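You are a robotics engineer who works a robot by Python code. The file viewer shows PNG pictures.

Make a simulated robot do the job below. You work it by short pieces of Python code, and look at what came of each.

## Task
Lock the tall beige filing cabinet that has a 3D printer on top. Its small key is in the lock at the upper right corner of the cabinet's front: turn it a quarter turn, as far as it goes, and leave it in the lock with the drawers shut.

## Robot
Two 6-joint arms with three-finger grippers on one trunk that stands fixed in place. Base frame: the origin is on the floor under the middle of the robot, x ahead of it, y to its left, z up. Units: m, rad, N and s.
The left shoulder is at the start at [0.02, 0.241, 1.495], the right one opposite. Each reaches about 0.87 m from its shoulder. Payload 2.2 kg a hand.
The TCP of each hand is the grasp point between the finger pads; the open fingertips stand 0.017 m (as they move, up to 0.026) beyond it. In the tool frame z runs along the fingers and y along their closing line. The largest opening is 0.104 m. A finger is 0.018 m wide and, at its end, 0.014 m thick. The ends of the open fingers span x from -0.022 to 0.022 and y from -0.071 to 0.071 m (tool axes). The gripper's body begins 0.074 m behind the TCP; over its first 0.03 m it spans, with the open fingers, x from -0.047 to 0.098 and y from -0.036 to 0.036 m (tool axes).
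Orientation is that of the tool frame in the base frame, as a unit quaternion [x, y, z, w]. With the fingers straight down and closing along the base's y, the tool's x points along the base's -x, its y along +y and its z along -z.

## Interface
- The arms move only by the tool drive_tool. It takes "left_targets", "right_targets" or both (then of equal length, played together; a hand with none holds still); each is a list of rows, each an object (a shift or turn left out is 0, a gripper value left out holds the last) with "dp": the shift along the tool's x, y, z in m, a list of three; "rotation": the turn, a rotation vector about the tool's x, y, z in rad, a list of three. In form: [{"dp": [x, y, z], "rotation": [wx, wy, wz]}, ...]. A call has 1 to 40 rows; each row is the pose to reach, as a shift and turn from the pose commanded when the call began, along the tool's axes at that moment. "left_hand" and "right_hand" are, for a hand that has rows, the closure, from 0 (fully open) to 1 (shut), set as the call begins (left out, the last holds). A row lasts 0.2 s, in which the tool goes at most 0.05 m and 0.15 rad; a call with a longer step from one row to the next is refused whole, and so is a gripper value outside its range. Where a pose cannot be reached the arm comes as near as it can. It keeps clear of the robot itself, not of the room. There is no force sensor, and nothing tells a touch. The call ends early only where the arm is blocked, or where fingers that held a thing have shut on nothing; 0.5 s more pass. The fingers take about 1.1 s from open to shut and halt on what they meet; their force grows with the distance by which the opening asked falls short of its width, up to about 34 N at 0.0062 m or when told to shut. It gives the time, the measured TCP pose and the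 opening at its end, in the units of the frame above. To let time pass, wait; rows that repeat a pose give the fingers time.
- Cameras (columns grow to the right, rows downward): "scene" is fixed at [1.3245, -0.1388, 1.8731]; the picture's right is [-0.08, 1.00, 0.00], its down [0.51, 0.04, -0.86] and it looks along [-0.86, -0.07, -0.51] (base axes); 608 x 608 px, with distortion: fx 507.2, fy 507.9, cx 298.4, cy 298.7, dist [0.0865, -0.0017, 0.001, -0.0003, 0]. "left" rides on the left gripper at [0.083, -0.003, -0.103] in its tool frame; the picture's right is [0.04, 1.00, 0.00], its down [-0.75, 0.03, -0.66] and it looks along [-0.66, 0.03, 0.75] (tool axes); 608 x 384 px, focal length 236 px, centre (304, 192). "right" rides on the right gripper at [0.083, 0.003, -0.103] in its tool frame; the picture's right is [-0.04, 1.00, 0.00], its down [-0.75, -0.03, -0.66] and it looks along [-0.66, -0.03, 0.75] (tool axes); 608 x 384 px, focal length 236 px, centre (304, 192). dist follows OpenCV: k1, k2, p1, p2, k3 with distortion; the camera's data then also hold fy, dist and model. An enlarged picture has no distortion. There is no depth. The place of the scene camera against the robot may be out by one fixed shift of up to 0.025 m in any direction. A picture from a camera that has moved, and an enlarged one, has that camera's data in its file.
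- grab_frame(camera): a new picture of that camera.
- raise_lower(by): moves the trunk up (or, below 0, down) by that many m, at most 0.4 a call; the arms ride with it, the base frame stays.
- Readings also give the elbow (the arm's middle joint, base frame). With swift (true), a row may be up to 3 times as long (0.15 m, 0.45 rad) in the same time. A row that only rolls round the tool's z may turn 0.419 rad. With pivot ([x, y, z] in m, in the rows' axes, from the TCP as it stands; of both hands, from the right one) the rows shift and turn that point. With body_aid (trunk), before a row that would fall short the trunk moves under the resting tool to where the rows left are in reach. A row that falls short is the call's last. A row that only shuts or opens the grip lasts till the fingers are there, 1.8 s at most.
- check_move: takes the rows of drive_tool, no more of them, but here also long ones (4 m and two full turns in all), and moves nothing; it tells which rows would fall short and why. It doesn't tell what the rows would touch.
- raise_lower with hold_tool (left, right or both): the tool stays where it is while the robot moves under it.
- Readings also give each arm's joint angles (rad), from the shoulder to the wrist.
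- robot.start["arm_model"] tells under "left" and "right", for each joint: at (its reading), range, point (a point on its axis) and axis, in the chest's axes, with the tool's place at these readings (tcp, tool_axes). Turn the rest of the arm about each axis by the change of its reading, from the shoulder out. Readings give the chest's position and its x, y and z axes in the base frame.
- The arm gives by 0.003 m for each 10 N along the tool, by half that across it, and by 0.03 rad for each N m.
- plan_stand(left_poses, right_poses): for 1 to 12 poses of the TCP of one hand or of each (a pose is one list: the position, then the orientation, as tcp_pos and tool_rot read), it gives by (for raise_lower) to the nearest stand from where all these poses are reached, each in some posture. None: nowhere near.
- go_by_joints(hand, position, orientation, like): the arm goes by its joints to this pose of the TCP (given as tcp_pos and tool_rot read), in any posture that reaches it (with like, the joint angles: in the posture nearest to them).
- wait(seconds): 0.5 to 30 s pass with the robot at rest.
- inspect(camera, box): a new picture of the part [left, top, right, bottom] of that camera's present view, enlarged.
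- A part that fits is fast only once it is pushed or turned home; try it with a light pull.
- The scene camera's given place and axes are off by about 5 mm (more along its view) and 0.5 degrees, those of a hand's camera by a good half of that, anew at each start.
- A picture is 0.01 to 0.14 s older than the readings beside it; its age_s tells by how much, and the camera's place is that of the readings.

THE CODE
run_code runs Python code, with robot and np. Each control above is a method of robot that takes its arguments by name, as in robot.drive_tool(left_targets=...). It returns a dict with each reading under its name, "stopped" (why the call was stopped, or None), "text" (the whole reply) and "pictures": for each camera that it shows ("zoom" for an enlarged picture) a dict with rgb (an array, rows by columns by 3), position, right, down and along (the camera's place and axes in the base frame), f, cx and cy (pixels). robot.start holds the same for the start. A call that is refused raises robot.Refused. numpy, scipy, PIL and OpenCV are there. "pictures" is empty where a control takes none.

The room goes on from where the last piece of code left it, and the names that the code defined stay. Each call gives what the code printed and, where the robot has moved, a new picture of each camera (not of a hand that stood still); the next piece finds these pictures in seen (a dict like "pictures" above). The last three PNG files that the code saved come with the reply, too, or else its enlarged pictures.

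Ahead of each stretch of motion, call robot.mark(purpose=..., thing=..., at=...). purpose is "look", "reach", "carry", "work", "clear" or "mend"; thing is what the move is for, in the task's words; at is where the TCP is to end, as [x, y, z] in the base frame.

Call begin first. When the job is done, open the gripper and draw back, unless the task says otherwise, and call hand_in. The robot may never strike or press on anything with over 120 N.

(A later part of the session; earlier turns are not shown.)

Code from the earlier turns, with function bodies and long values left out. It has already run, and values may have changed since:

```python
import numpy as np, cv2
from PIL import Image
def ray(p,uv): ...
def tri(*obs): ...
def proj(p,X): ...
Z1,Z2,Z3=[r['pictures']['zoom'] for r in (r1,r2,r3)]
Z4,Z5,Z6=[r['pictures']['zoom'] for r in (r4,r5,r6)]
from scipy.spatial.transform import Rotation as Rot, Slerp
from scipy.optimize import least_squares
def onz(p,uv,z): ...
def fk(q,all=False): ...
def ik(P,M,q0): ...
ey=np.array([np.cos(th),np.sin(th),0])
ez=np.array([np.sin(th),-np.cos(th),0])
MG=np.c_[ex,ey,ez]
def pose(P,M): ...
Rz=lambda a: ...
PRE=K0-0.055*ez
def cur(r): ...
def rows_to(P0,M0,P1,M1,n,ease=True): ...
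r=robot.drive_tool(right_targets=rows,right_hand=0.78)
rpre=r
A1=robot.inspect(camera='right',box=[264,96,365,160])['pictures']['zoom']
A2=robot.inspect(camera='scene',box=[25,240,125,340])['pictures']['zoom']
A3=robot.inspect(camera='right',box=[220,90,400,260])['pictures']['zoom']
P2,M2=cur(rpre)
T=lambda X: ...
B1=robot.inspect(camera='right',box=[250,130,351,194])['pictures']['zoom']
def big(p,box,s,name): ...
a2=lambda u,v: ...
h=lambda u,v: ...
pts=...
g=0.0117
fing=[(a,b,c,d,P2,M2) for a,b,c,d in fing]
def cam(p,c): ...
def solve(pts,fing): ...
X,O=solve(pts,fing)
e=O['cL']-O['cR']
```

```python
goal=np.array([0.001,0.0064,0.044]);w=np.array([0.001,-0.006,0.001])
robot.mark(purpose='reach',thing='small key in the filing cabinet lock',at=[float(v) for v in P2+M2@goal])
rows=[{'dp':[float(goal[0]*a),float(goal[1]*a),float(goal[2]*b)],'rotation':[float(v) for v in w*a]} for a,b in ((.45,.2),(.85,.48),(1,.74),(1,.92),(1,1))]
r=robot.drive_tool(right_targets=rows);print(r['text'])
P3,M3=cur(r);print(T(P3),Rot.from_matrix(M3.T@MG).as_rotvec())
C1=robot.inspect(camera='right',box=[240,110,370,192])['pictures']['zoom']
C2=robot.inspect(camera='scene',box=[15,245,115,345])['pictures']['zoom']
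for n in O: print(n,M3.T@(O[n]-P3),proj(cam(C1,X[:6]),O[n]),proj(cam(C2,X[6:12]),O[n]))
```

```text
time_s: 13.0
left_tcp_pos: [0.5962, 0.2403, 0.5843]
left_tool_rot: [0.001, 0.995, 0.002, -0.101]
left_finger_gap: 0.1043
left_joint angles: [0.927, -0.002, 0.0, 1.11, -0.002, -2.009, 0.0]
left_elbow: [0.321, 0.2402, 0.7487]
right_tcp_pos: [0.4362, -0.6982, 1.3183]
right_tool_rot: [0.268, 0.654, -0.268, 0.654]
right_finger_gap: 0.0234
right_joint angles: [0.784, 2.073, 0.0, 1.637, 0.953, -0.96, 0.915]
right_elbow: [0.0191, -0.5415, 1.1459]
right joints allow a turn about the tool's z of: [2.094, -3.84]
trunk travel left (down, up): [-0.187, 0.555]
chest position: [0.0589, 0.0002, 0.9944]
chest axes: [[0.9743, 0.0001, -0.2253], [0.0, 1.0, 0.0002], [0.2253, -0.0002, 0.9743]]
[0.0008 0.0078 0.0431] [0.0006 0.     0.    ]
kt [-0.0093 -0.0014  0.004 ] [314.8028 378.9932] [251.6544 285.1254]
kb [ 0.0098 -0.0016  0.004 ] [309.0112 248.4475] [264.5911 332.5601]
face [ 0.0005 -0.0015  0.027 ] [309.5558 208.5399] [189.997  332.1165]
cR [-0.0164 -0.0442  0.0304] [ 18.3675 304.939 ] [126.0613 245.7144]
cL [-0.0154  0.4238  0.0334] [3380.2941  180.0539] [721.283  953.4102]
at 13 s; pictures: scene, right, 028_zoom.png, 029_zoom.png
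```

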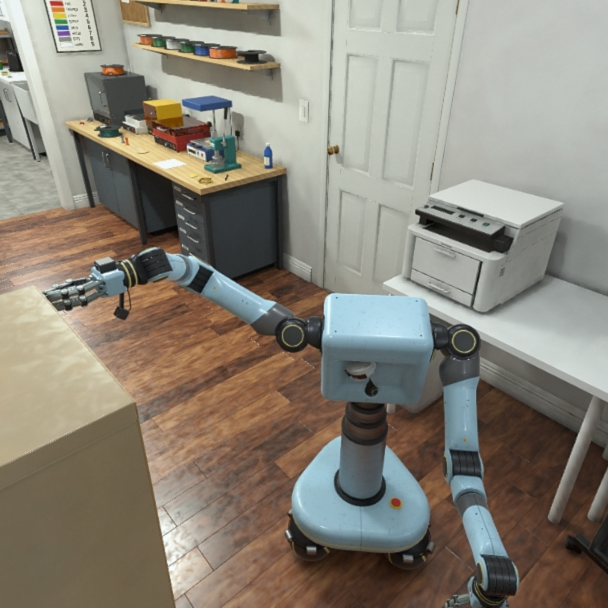

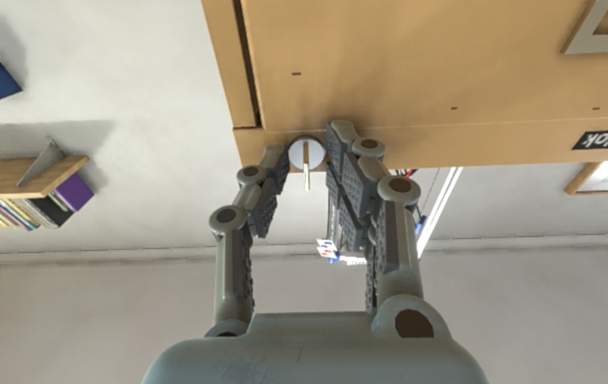

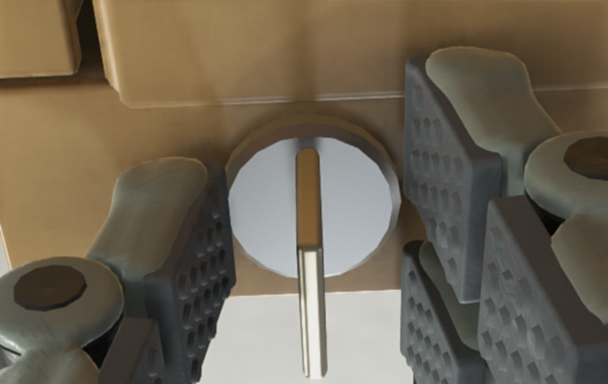

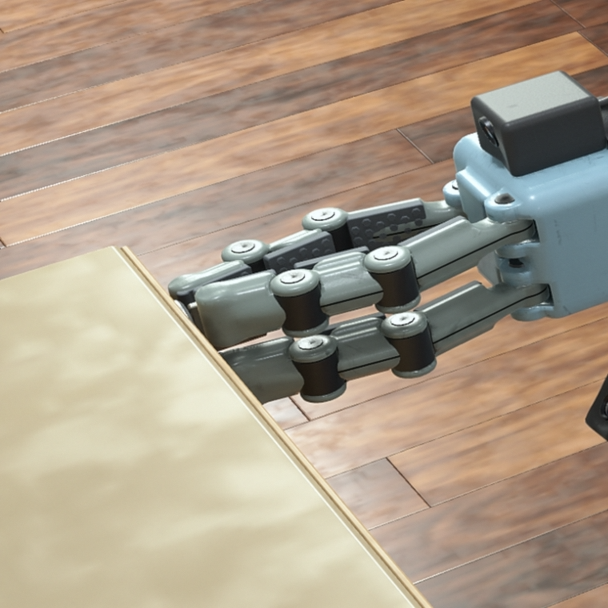

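```python
d=[0.0003,-0.001,0.0012]
robot.mark(purpose='reach',thing='small key in the filing cabinet lock',at=[float(v) for v in P3+M3@np.array(d)])
r=robot.drive_tool(right_targets=[{'dp':d}],right_hand=1.0);print(r['text'])
P4,M4=cur(r);print(M3.T@(P4-P3),Rot.from_matrix(MG.T@M4).as_rotvec())
D1=robot.inspect(camera='right',box=[240,110,370,192])['pictures']['zoom']
D2=robot.inspect(camera='scene',box=[15,245,115,345])['pictures']['zoom']
```

```text
time_s: 13.9
left_tcp_pos: [0.5962, 0.2405, 0.5843]
left_tool_rot: [0.001, 0.995, 0.002, -0.101]
left_finger_gap: 0.1043
left_joint angles: [0.927, -0.002, 0.0, 1.11, -0.002, -2.009, 0.0]
left_elbow: [0.321, 0.2402, 0.7487]
right_tcp_pos: [0.4353, -0.7006, 1.3185]
right_tool_rot: [0.268, 0.655, -0.268, 0.654]
right_finger_gap: 0.0042
right_joint angles: [0.782, 2.073, 0.0, 1.634, 0.956, -0.956, 0.911]
right_elbow: [0.0191, -0.5415, 1.1459]
right joints allow a turn about the tool's z of: [2.094, -3.84]
trunk travel left (down, up): [-0.187, 0.555]
chest position: [0.0589, 0.0003, 0.9944]
chest axes: [[0.9743, 0.0001, -0.2253], [-0.0001, 1.0, 0.0], [0.2253, 0.0, 0.9743]]
[-0.0002 -0.0023  0.001 ] [-0.0011  0.0013 -0.0005]
at 14 s; pictures: scene, right, 032_zoom.png, 033_zoom.png
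```

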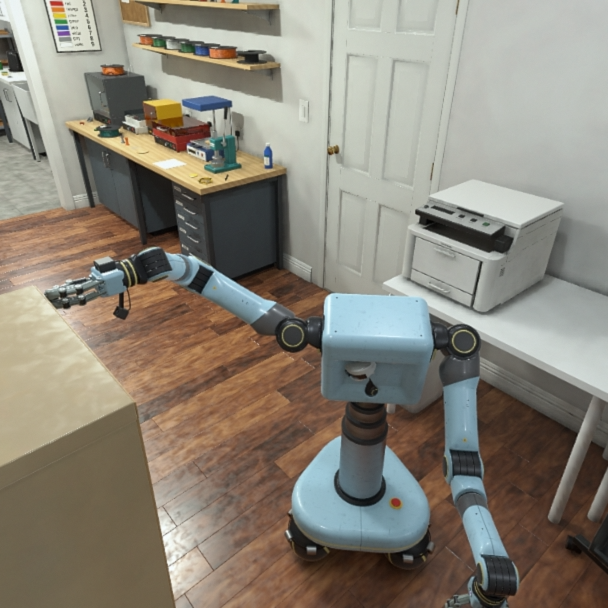

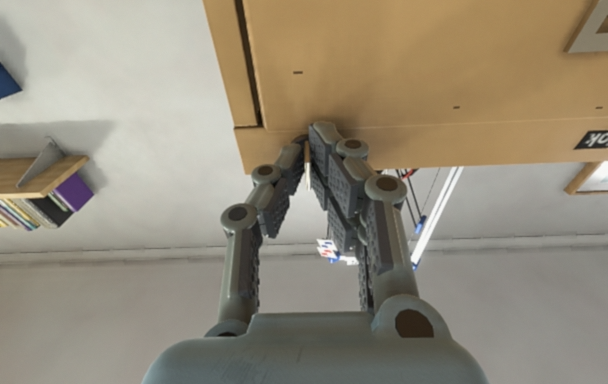

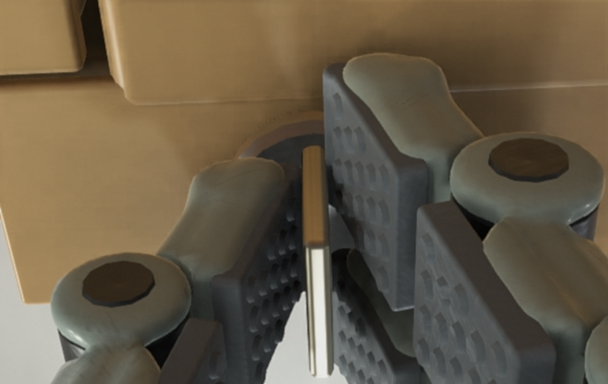

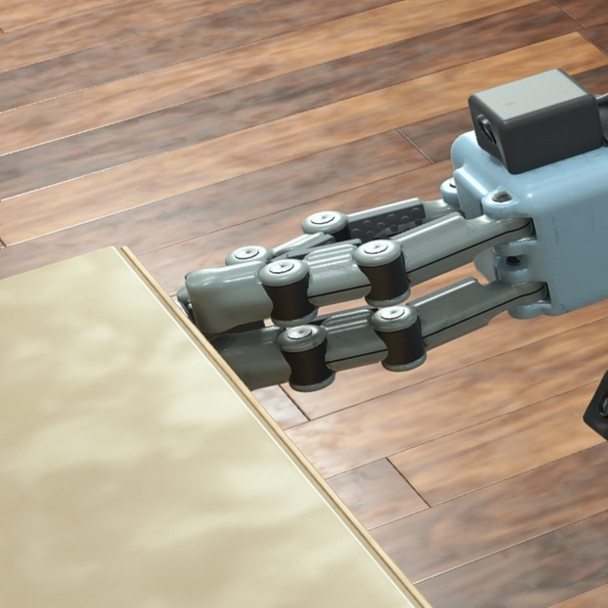

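```python
robot.mark(purpose='work',thing='small key in the filing cabinet lock',at=[float(v) for v in P4])
r=robot.drive_tool(right_targets=[{'rotation':[0,0,a]} for a in (0.07,0.15)]);print(r['text'])
P5,M5=cur(r);print(M4.T@(P5-P4),Rot.from_matrix(MG.T@M5).as_rotvec())
E1=robot.inspect(camera='right',box=[240,110,370,192])['pictures']['zoom']
E2=robot.inspect(camera='scene',box=[15,245,115,345])['pictures']['zoom']
```

```text
time_s: 14.6
left_tcp_pos: [0.5961, 0.2404, 0.5844]
left_tool_rot: [0.001, 0.995, 0.002, -0.1]
left_finger_gap: 0.1043
left_joint angles: [0.927, -0.002, 0.0, 1.11, -0.002, -2.009, 0.0]
left_elbow: [0.321, 0.2402, 0.7487]
right_tcp_pos: [0.4353, -0.7007, 1.3185]
right_tool_rot: [0.317, 0.632, -0.222, 0.672]
right_finger_gap: 0.0042
right_joint angles: [0.782, 2.072, 0.0, 1.635, 0.951, -0.958, 1.059]
right_elbow: [0.0191, -0.5415, 1.1459]
right joints allow a turn about the tool's z of: [1.92, -4.014]
trunk travel left (down, up): [-0.187, 0.555]
chest position: [0.0587, 0.0004, 0.9945]
chest axes: [[0.9744, -0.0001, -0.225], [0.0001, 1.0, 0.0], [0.225, 0.0, 0.9744]]
[-0.     -0.0001  0.0001] [ 0.0055 -0.0014  0.1458]
at 15 s; pictures: scene, right, 036_zoom.png, 037_zoom.png
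```

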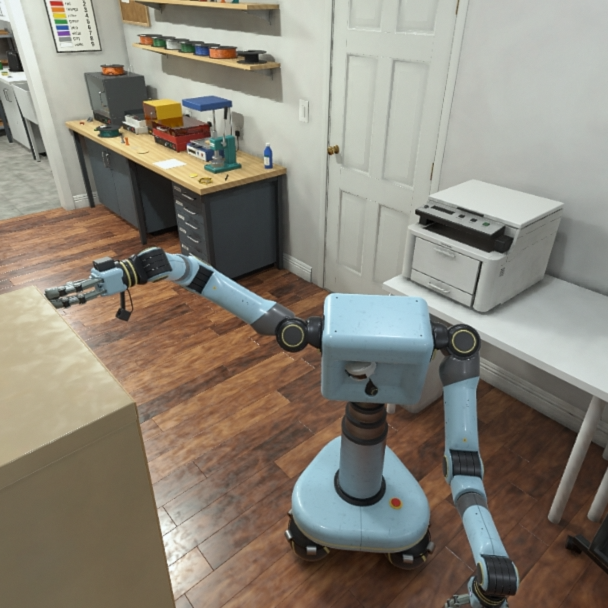

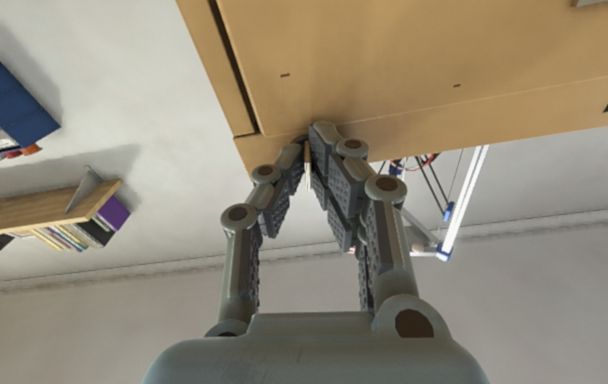

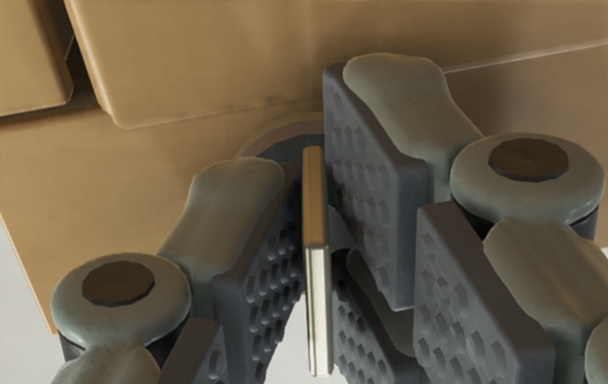

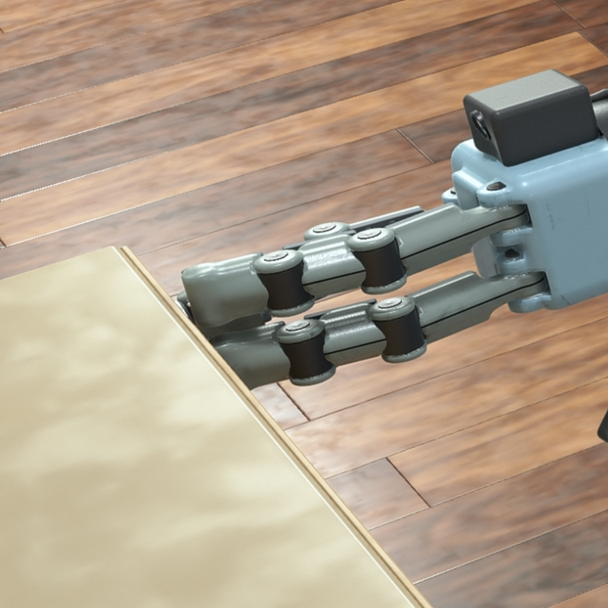

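```python
robot.mark(purpose='work',thing='small key in the filing cabinet lock',at=[float(v) for v in P4])
r=robot.drive_tool(right_targets=[{'rotation':[0,0,a]} for a in (0.12,0.28,0.45,0.62,0.79,0.96,1.12,1.25,1.35,1.41,1.44)]);print(r['text'])
P6,M6=cur(r);print(M4.T@(P6-P4),Rot.from_matrix(MG.T@M6).as_rotvec())
F1=robot.inspect(camera='right',box=[240,110,370,192])['pictures']['zoom']
F2=robot.inspect(camera='scene',box=[15,245,115,345])['pictures']['zoom']
```

```text
time_s: 17.1
left_tcp_pos: [0.5955, 0.2404, 0.586]
left_tool_rot: [0.001, 0.995, 0.002, -0.1]
left_finger_gap: 0.1043
left_joint angles: [0.927, -0.002, 0.0, 1.11, -0.002, -2.009, 0.0]
left_elbow: [0.321, 0.2402, 0.7487]
right_tcp_pos: [0.4353, -0.7004, 1.3193]
right_tool_rot: [0.654, 0.269, 0.274, 0.652]
right_finger_gap: 0.0042
right_joint angles: [0.784, 2.07, 0.0, 1.635, 0.949, -0.96, 2.492]
right_elbow: [0.0169, -0.5424, 1.1465]
right joints allow a turn about the tool's z of: [0.524, -5.411]
trunk travel left (down, up): [-0.187, 0.555]
chest position: [0.0584, 0.0001, 0.9944]
chest axes: [[0.9744, 0.0, -0.2248], [0.0001, 1.0, 0.0003], [0.2248, -0.0003, 0.9744]]
[-0.0008  0.0001 -0.0001] [ 0.0033 -0.0035  1.5784]
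at 17 s; pictures: scene, right, 040_zoom.png, 041_zoom.png
```

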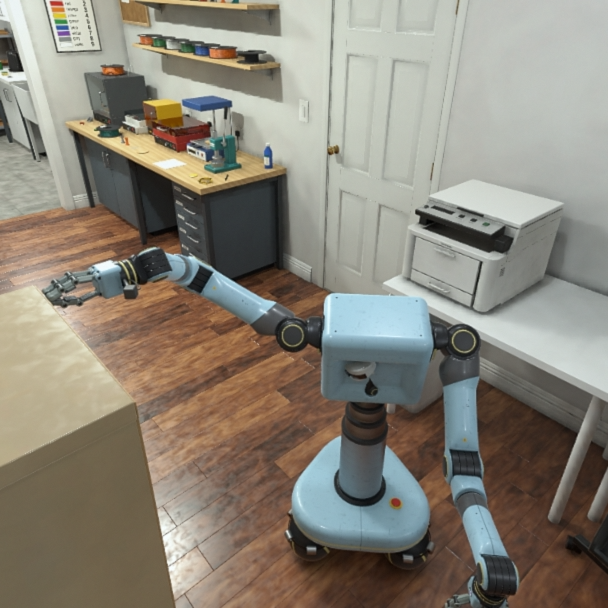

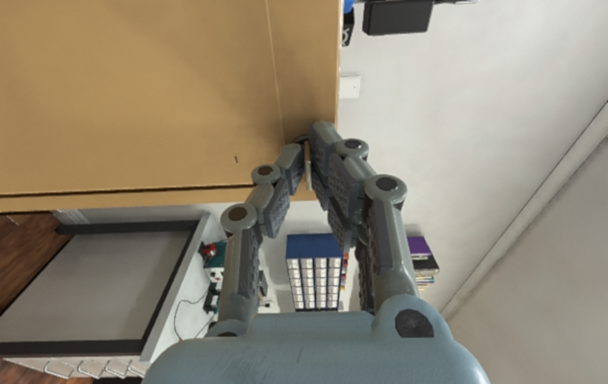

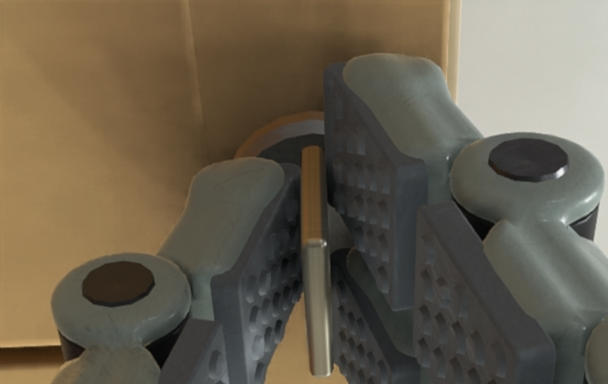

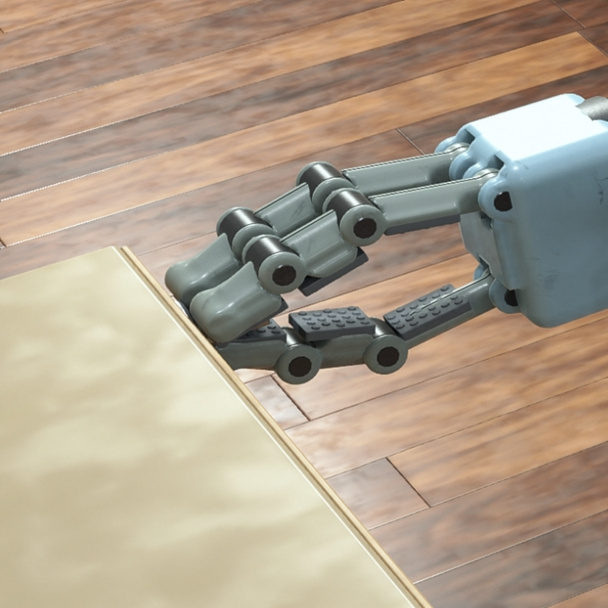

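```python
robot.mark(purpose='work',thing='small key in the filing cabinet lock',at=[float(v) for v in P4])
r=robot.drive_tool(right_targets=[{'rotation':[0,0,a]} for a in (0.035,0.07)]);print(r['text'])
P7,M7=cur(r);print(M4.T@(P7-P4),Rot.from_matrix(MG.T@M7).as_rotvec())
G1=robot.inspect(camera='right',box=[240,110,370,192])['pictures']['zoom']
Image.fromarray(np.hstack([p['rgb'][110:384,230:400] for p in (D1,E1,F1,G1)])).resize((1360,548),Image.BICUBIC).save('cmp.png')
Image.fromarray(G1['rgb']).save('g1.png')
```

```text
time_s: 17.9
left_tcp_pos: [0.5955, 0.2403, 0.5861]
left_tool_rot: [0.001, 0.995, 0.002, -0.1]
left_finger_gap: 0.1043
left_joint angles: [0.927, -0.002, 0.0, 1.11, -0.002, -2.009, 0.0]
left_elbow: [0.321, 0.2402, 0.7487]
right_tcp_pos: [0.4352, -0.7003, 1.3194]
right_tool_rot: [0.664, 0.25, 0.293, 0.642]
right_finger_gap: 0.005
right_joint angles: [0.78, 2.075, 0.0, 1.632, 0.958, -0.96, 2.552]
right_elbow: [0.0186, -0.5411, 1.1475]
right joints allow a turn about the tool's z of: [0.349, -5.585]
trunk travel left (down, up): [-0.187, 0.555]
chest position: [0.0583, 0.0002, 0.9945]
chest axes: [[0.9744, 0.0, -0.2247], [0.0001, 1.0, 0.0002], [0.2247, -0.0003, 0.9744]]
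[-0.0009  0.0001 -0.0003] [0.0076 0.0007 1.6389]
at 18 s; pictures: scene, right, cmp.png, g1.png
```

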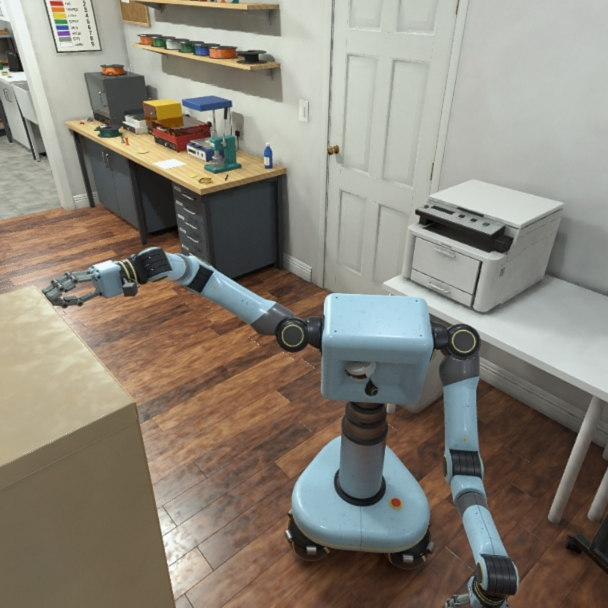

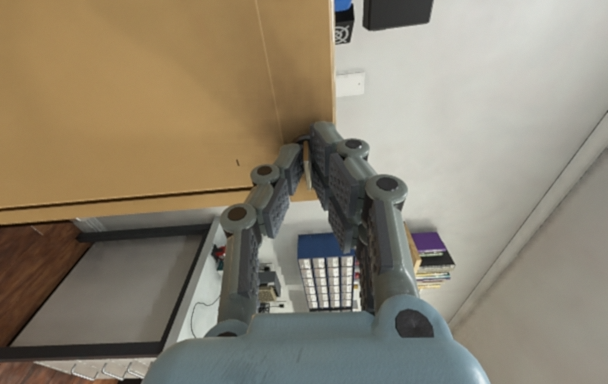

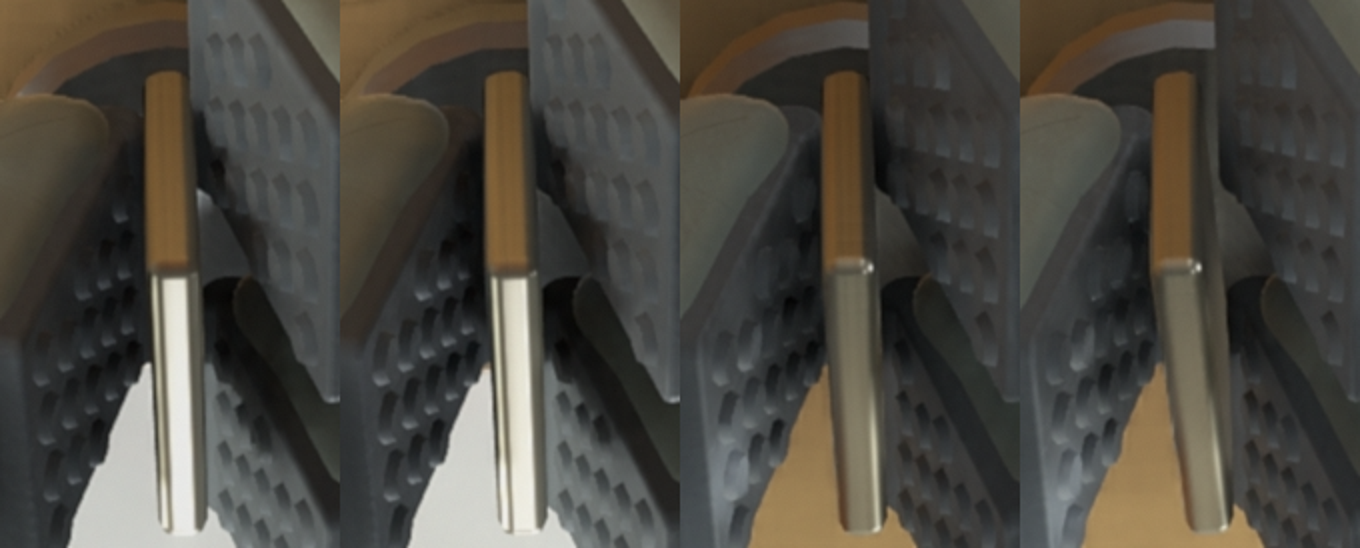

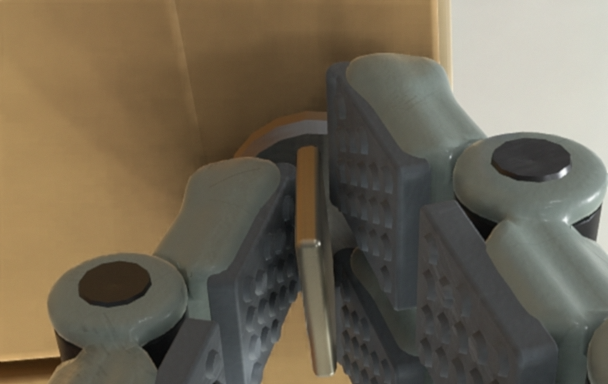

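```python
back=[{'dp':[0,0,-a]} for a in (0.015,0.04,0.07,0.09,0.10)]
c=robot.check_move(right_targets=back);print(c['text'])
robot.mark(purpose='clear',thing='small key in the filing cabinet lock',at=[float(v) for v in P7-0.10*M7[:,2]])
r=robot.drive_tool(right_targets=[{'dp':[0,0,0]}],right_hand=0.78);print(r['right_finger_gap'],r['stopped'])
if r['right_finger_gap']>0.015 and 'every row' in c['text']:
    r=robot.drive_tool(right_targets=back,right_hand=0.0);print(r['text'])
    R8=robot.grab_frame(camera='right')['pictures']['right'];u,v=proj(cam(R8,X[:6]),O['face'])
    H1=robot.inspect(camera='right',box=[int(u-50),int(v-27),int(u+51),int(v+37)])['pictures']['zoom']
    H2=robot.inspect(camera='scene',box=[15,245,115,345])['pictures']['zoom']
```

```text
every row is in reach
0.023 None
time_s: 20.8
left_tcp_pos: [0.5958, 0.2404, 0.5857]
left_tool_rot: [0.001, 0.995, 0.002, -0.101]
left_finger_gap: 0.1043
left_joint angles: [0.927, -0.002, 0.0, 1.11, -0.002, -2.009, 0.0]
left_elbow: [0.321, 0.2402, 0.7487]
right_tcp_pos: [0.3648, -0.6299, 1.3181]
right_tool_rot: [0.662, 0.244, 0.302, 0.641]
right_finger_gap: 0.104
right_joint angles: [1.096, 1.99, 0.0, 1.925, 0.953, -1.279, 2.519]
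right_elbow: [-0.0104, -0.5552, 1.106]
right joints allow a turn about the tool's z of: [0.349, -5.411]
trunk travel left (down, up): [-0.187, 0.555]
chest position: [0.0589, 0.0002, 0.9944]
chest axes: [[0.9743, 0.0001, -0.2253], [0.0, 1.0, 0.0003], [0.2253, -0.0002, 0.9743]]
at 21 s; pictures: scene, right, 050_zoom.png, 051_zoom.png
```

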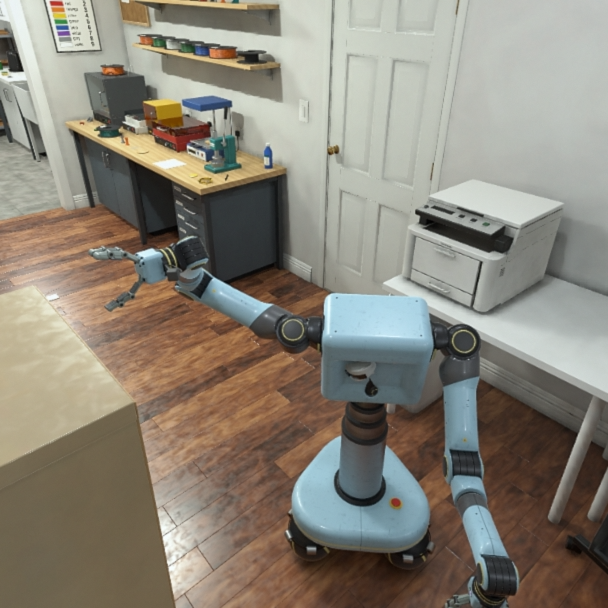

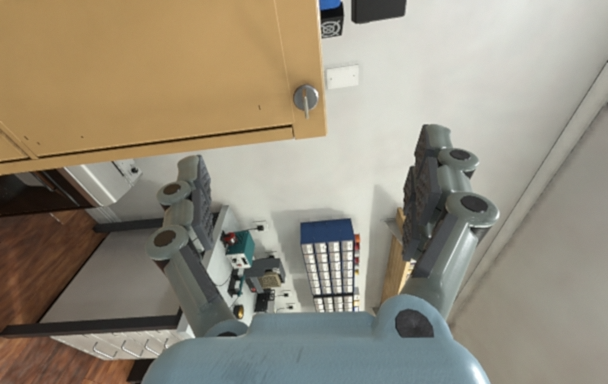

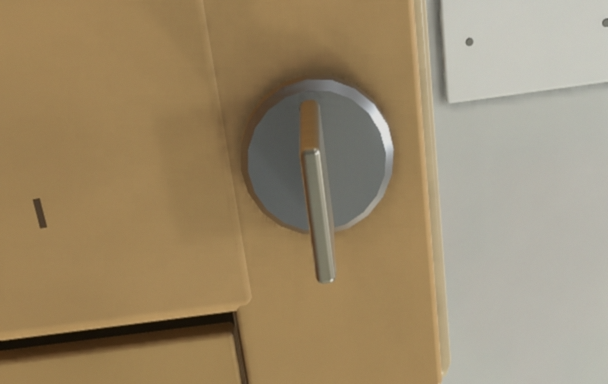

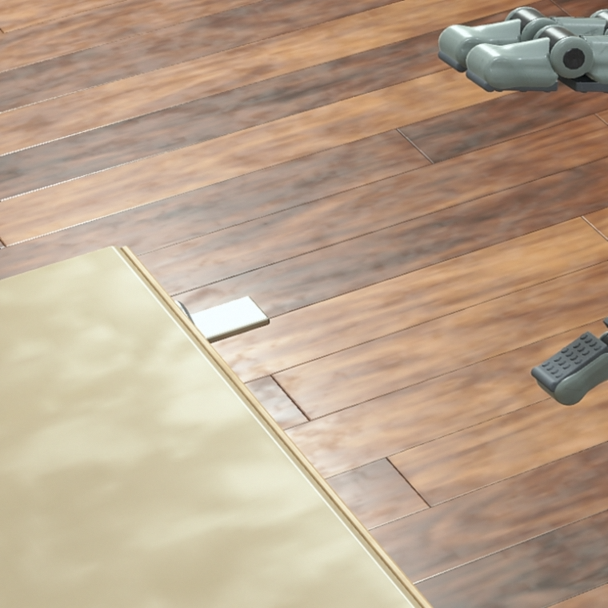

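```python
def onp(p,uv,X0):
    o,d=ray(p,uv);return o+d*((X0-o)@ez)/(d@ez)
Hc=cam(H1,X[:6])
for n,a,b,X0 in (('key',(310,151),(326,281),O['kt']),('cabinet top edge',(413,0),(441,375),O['cR'])):
    e=onp(Hc,a,X0)-onp(Hc,b,X0);print(n,np.linalg.norm(e),np.degrees(np.arctan2(e[2],e@ey)))
print('cabinet corner now/then',proj(cam(H2,X[6:12]),O['cR']))
```

```text
key 0.019080116724073594 -0.09284834519904815
cabinet top edge 0.061159277754032 -0.3302009289610843
cabinet corner now/then [126.0613 245.7144]
at 21 s; pictures: none, as the robot has not moved
```

Request:
hand_in()

```text
Handed in.
```

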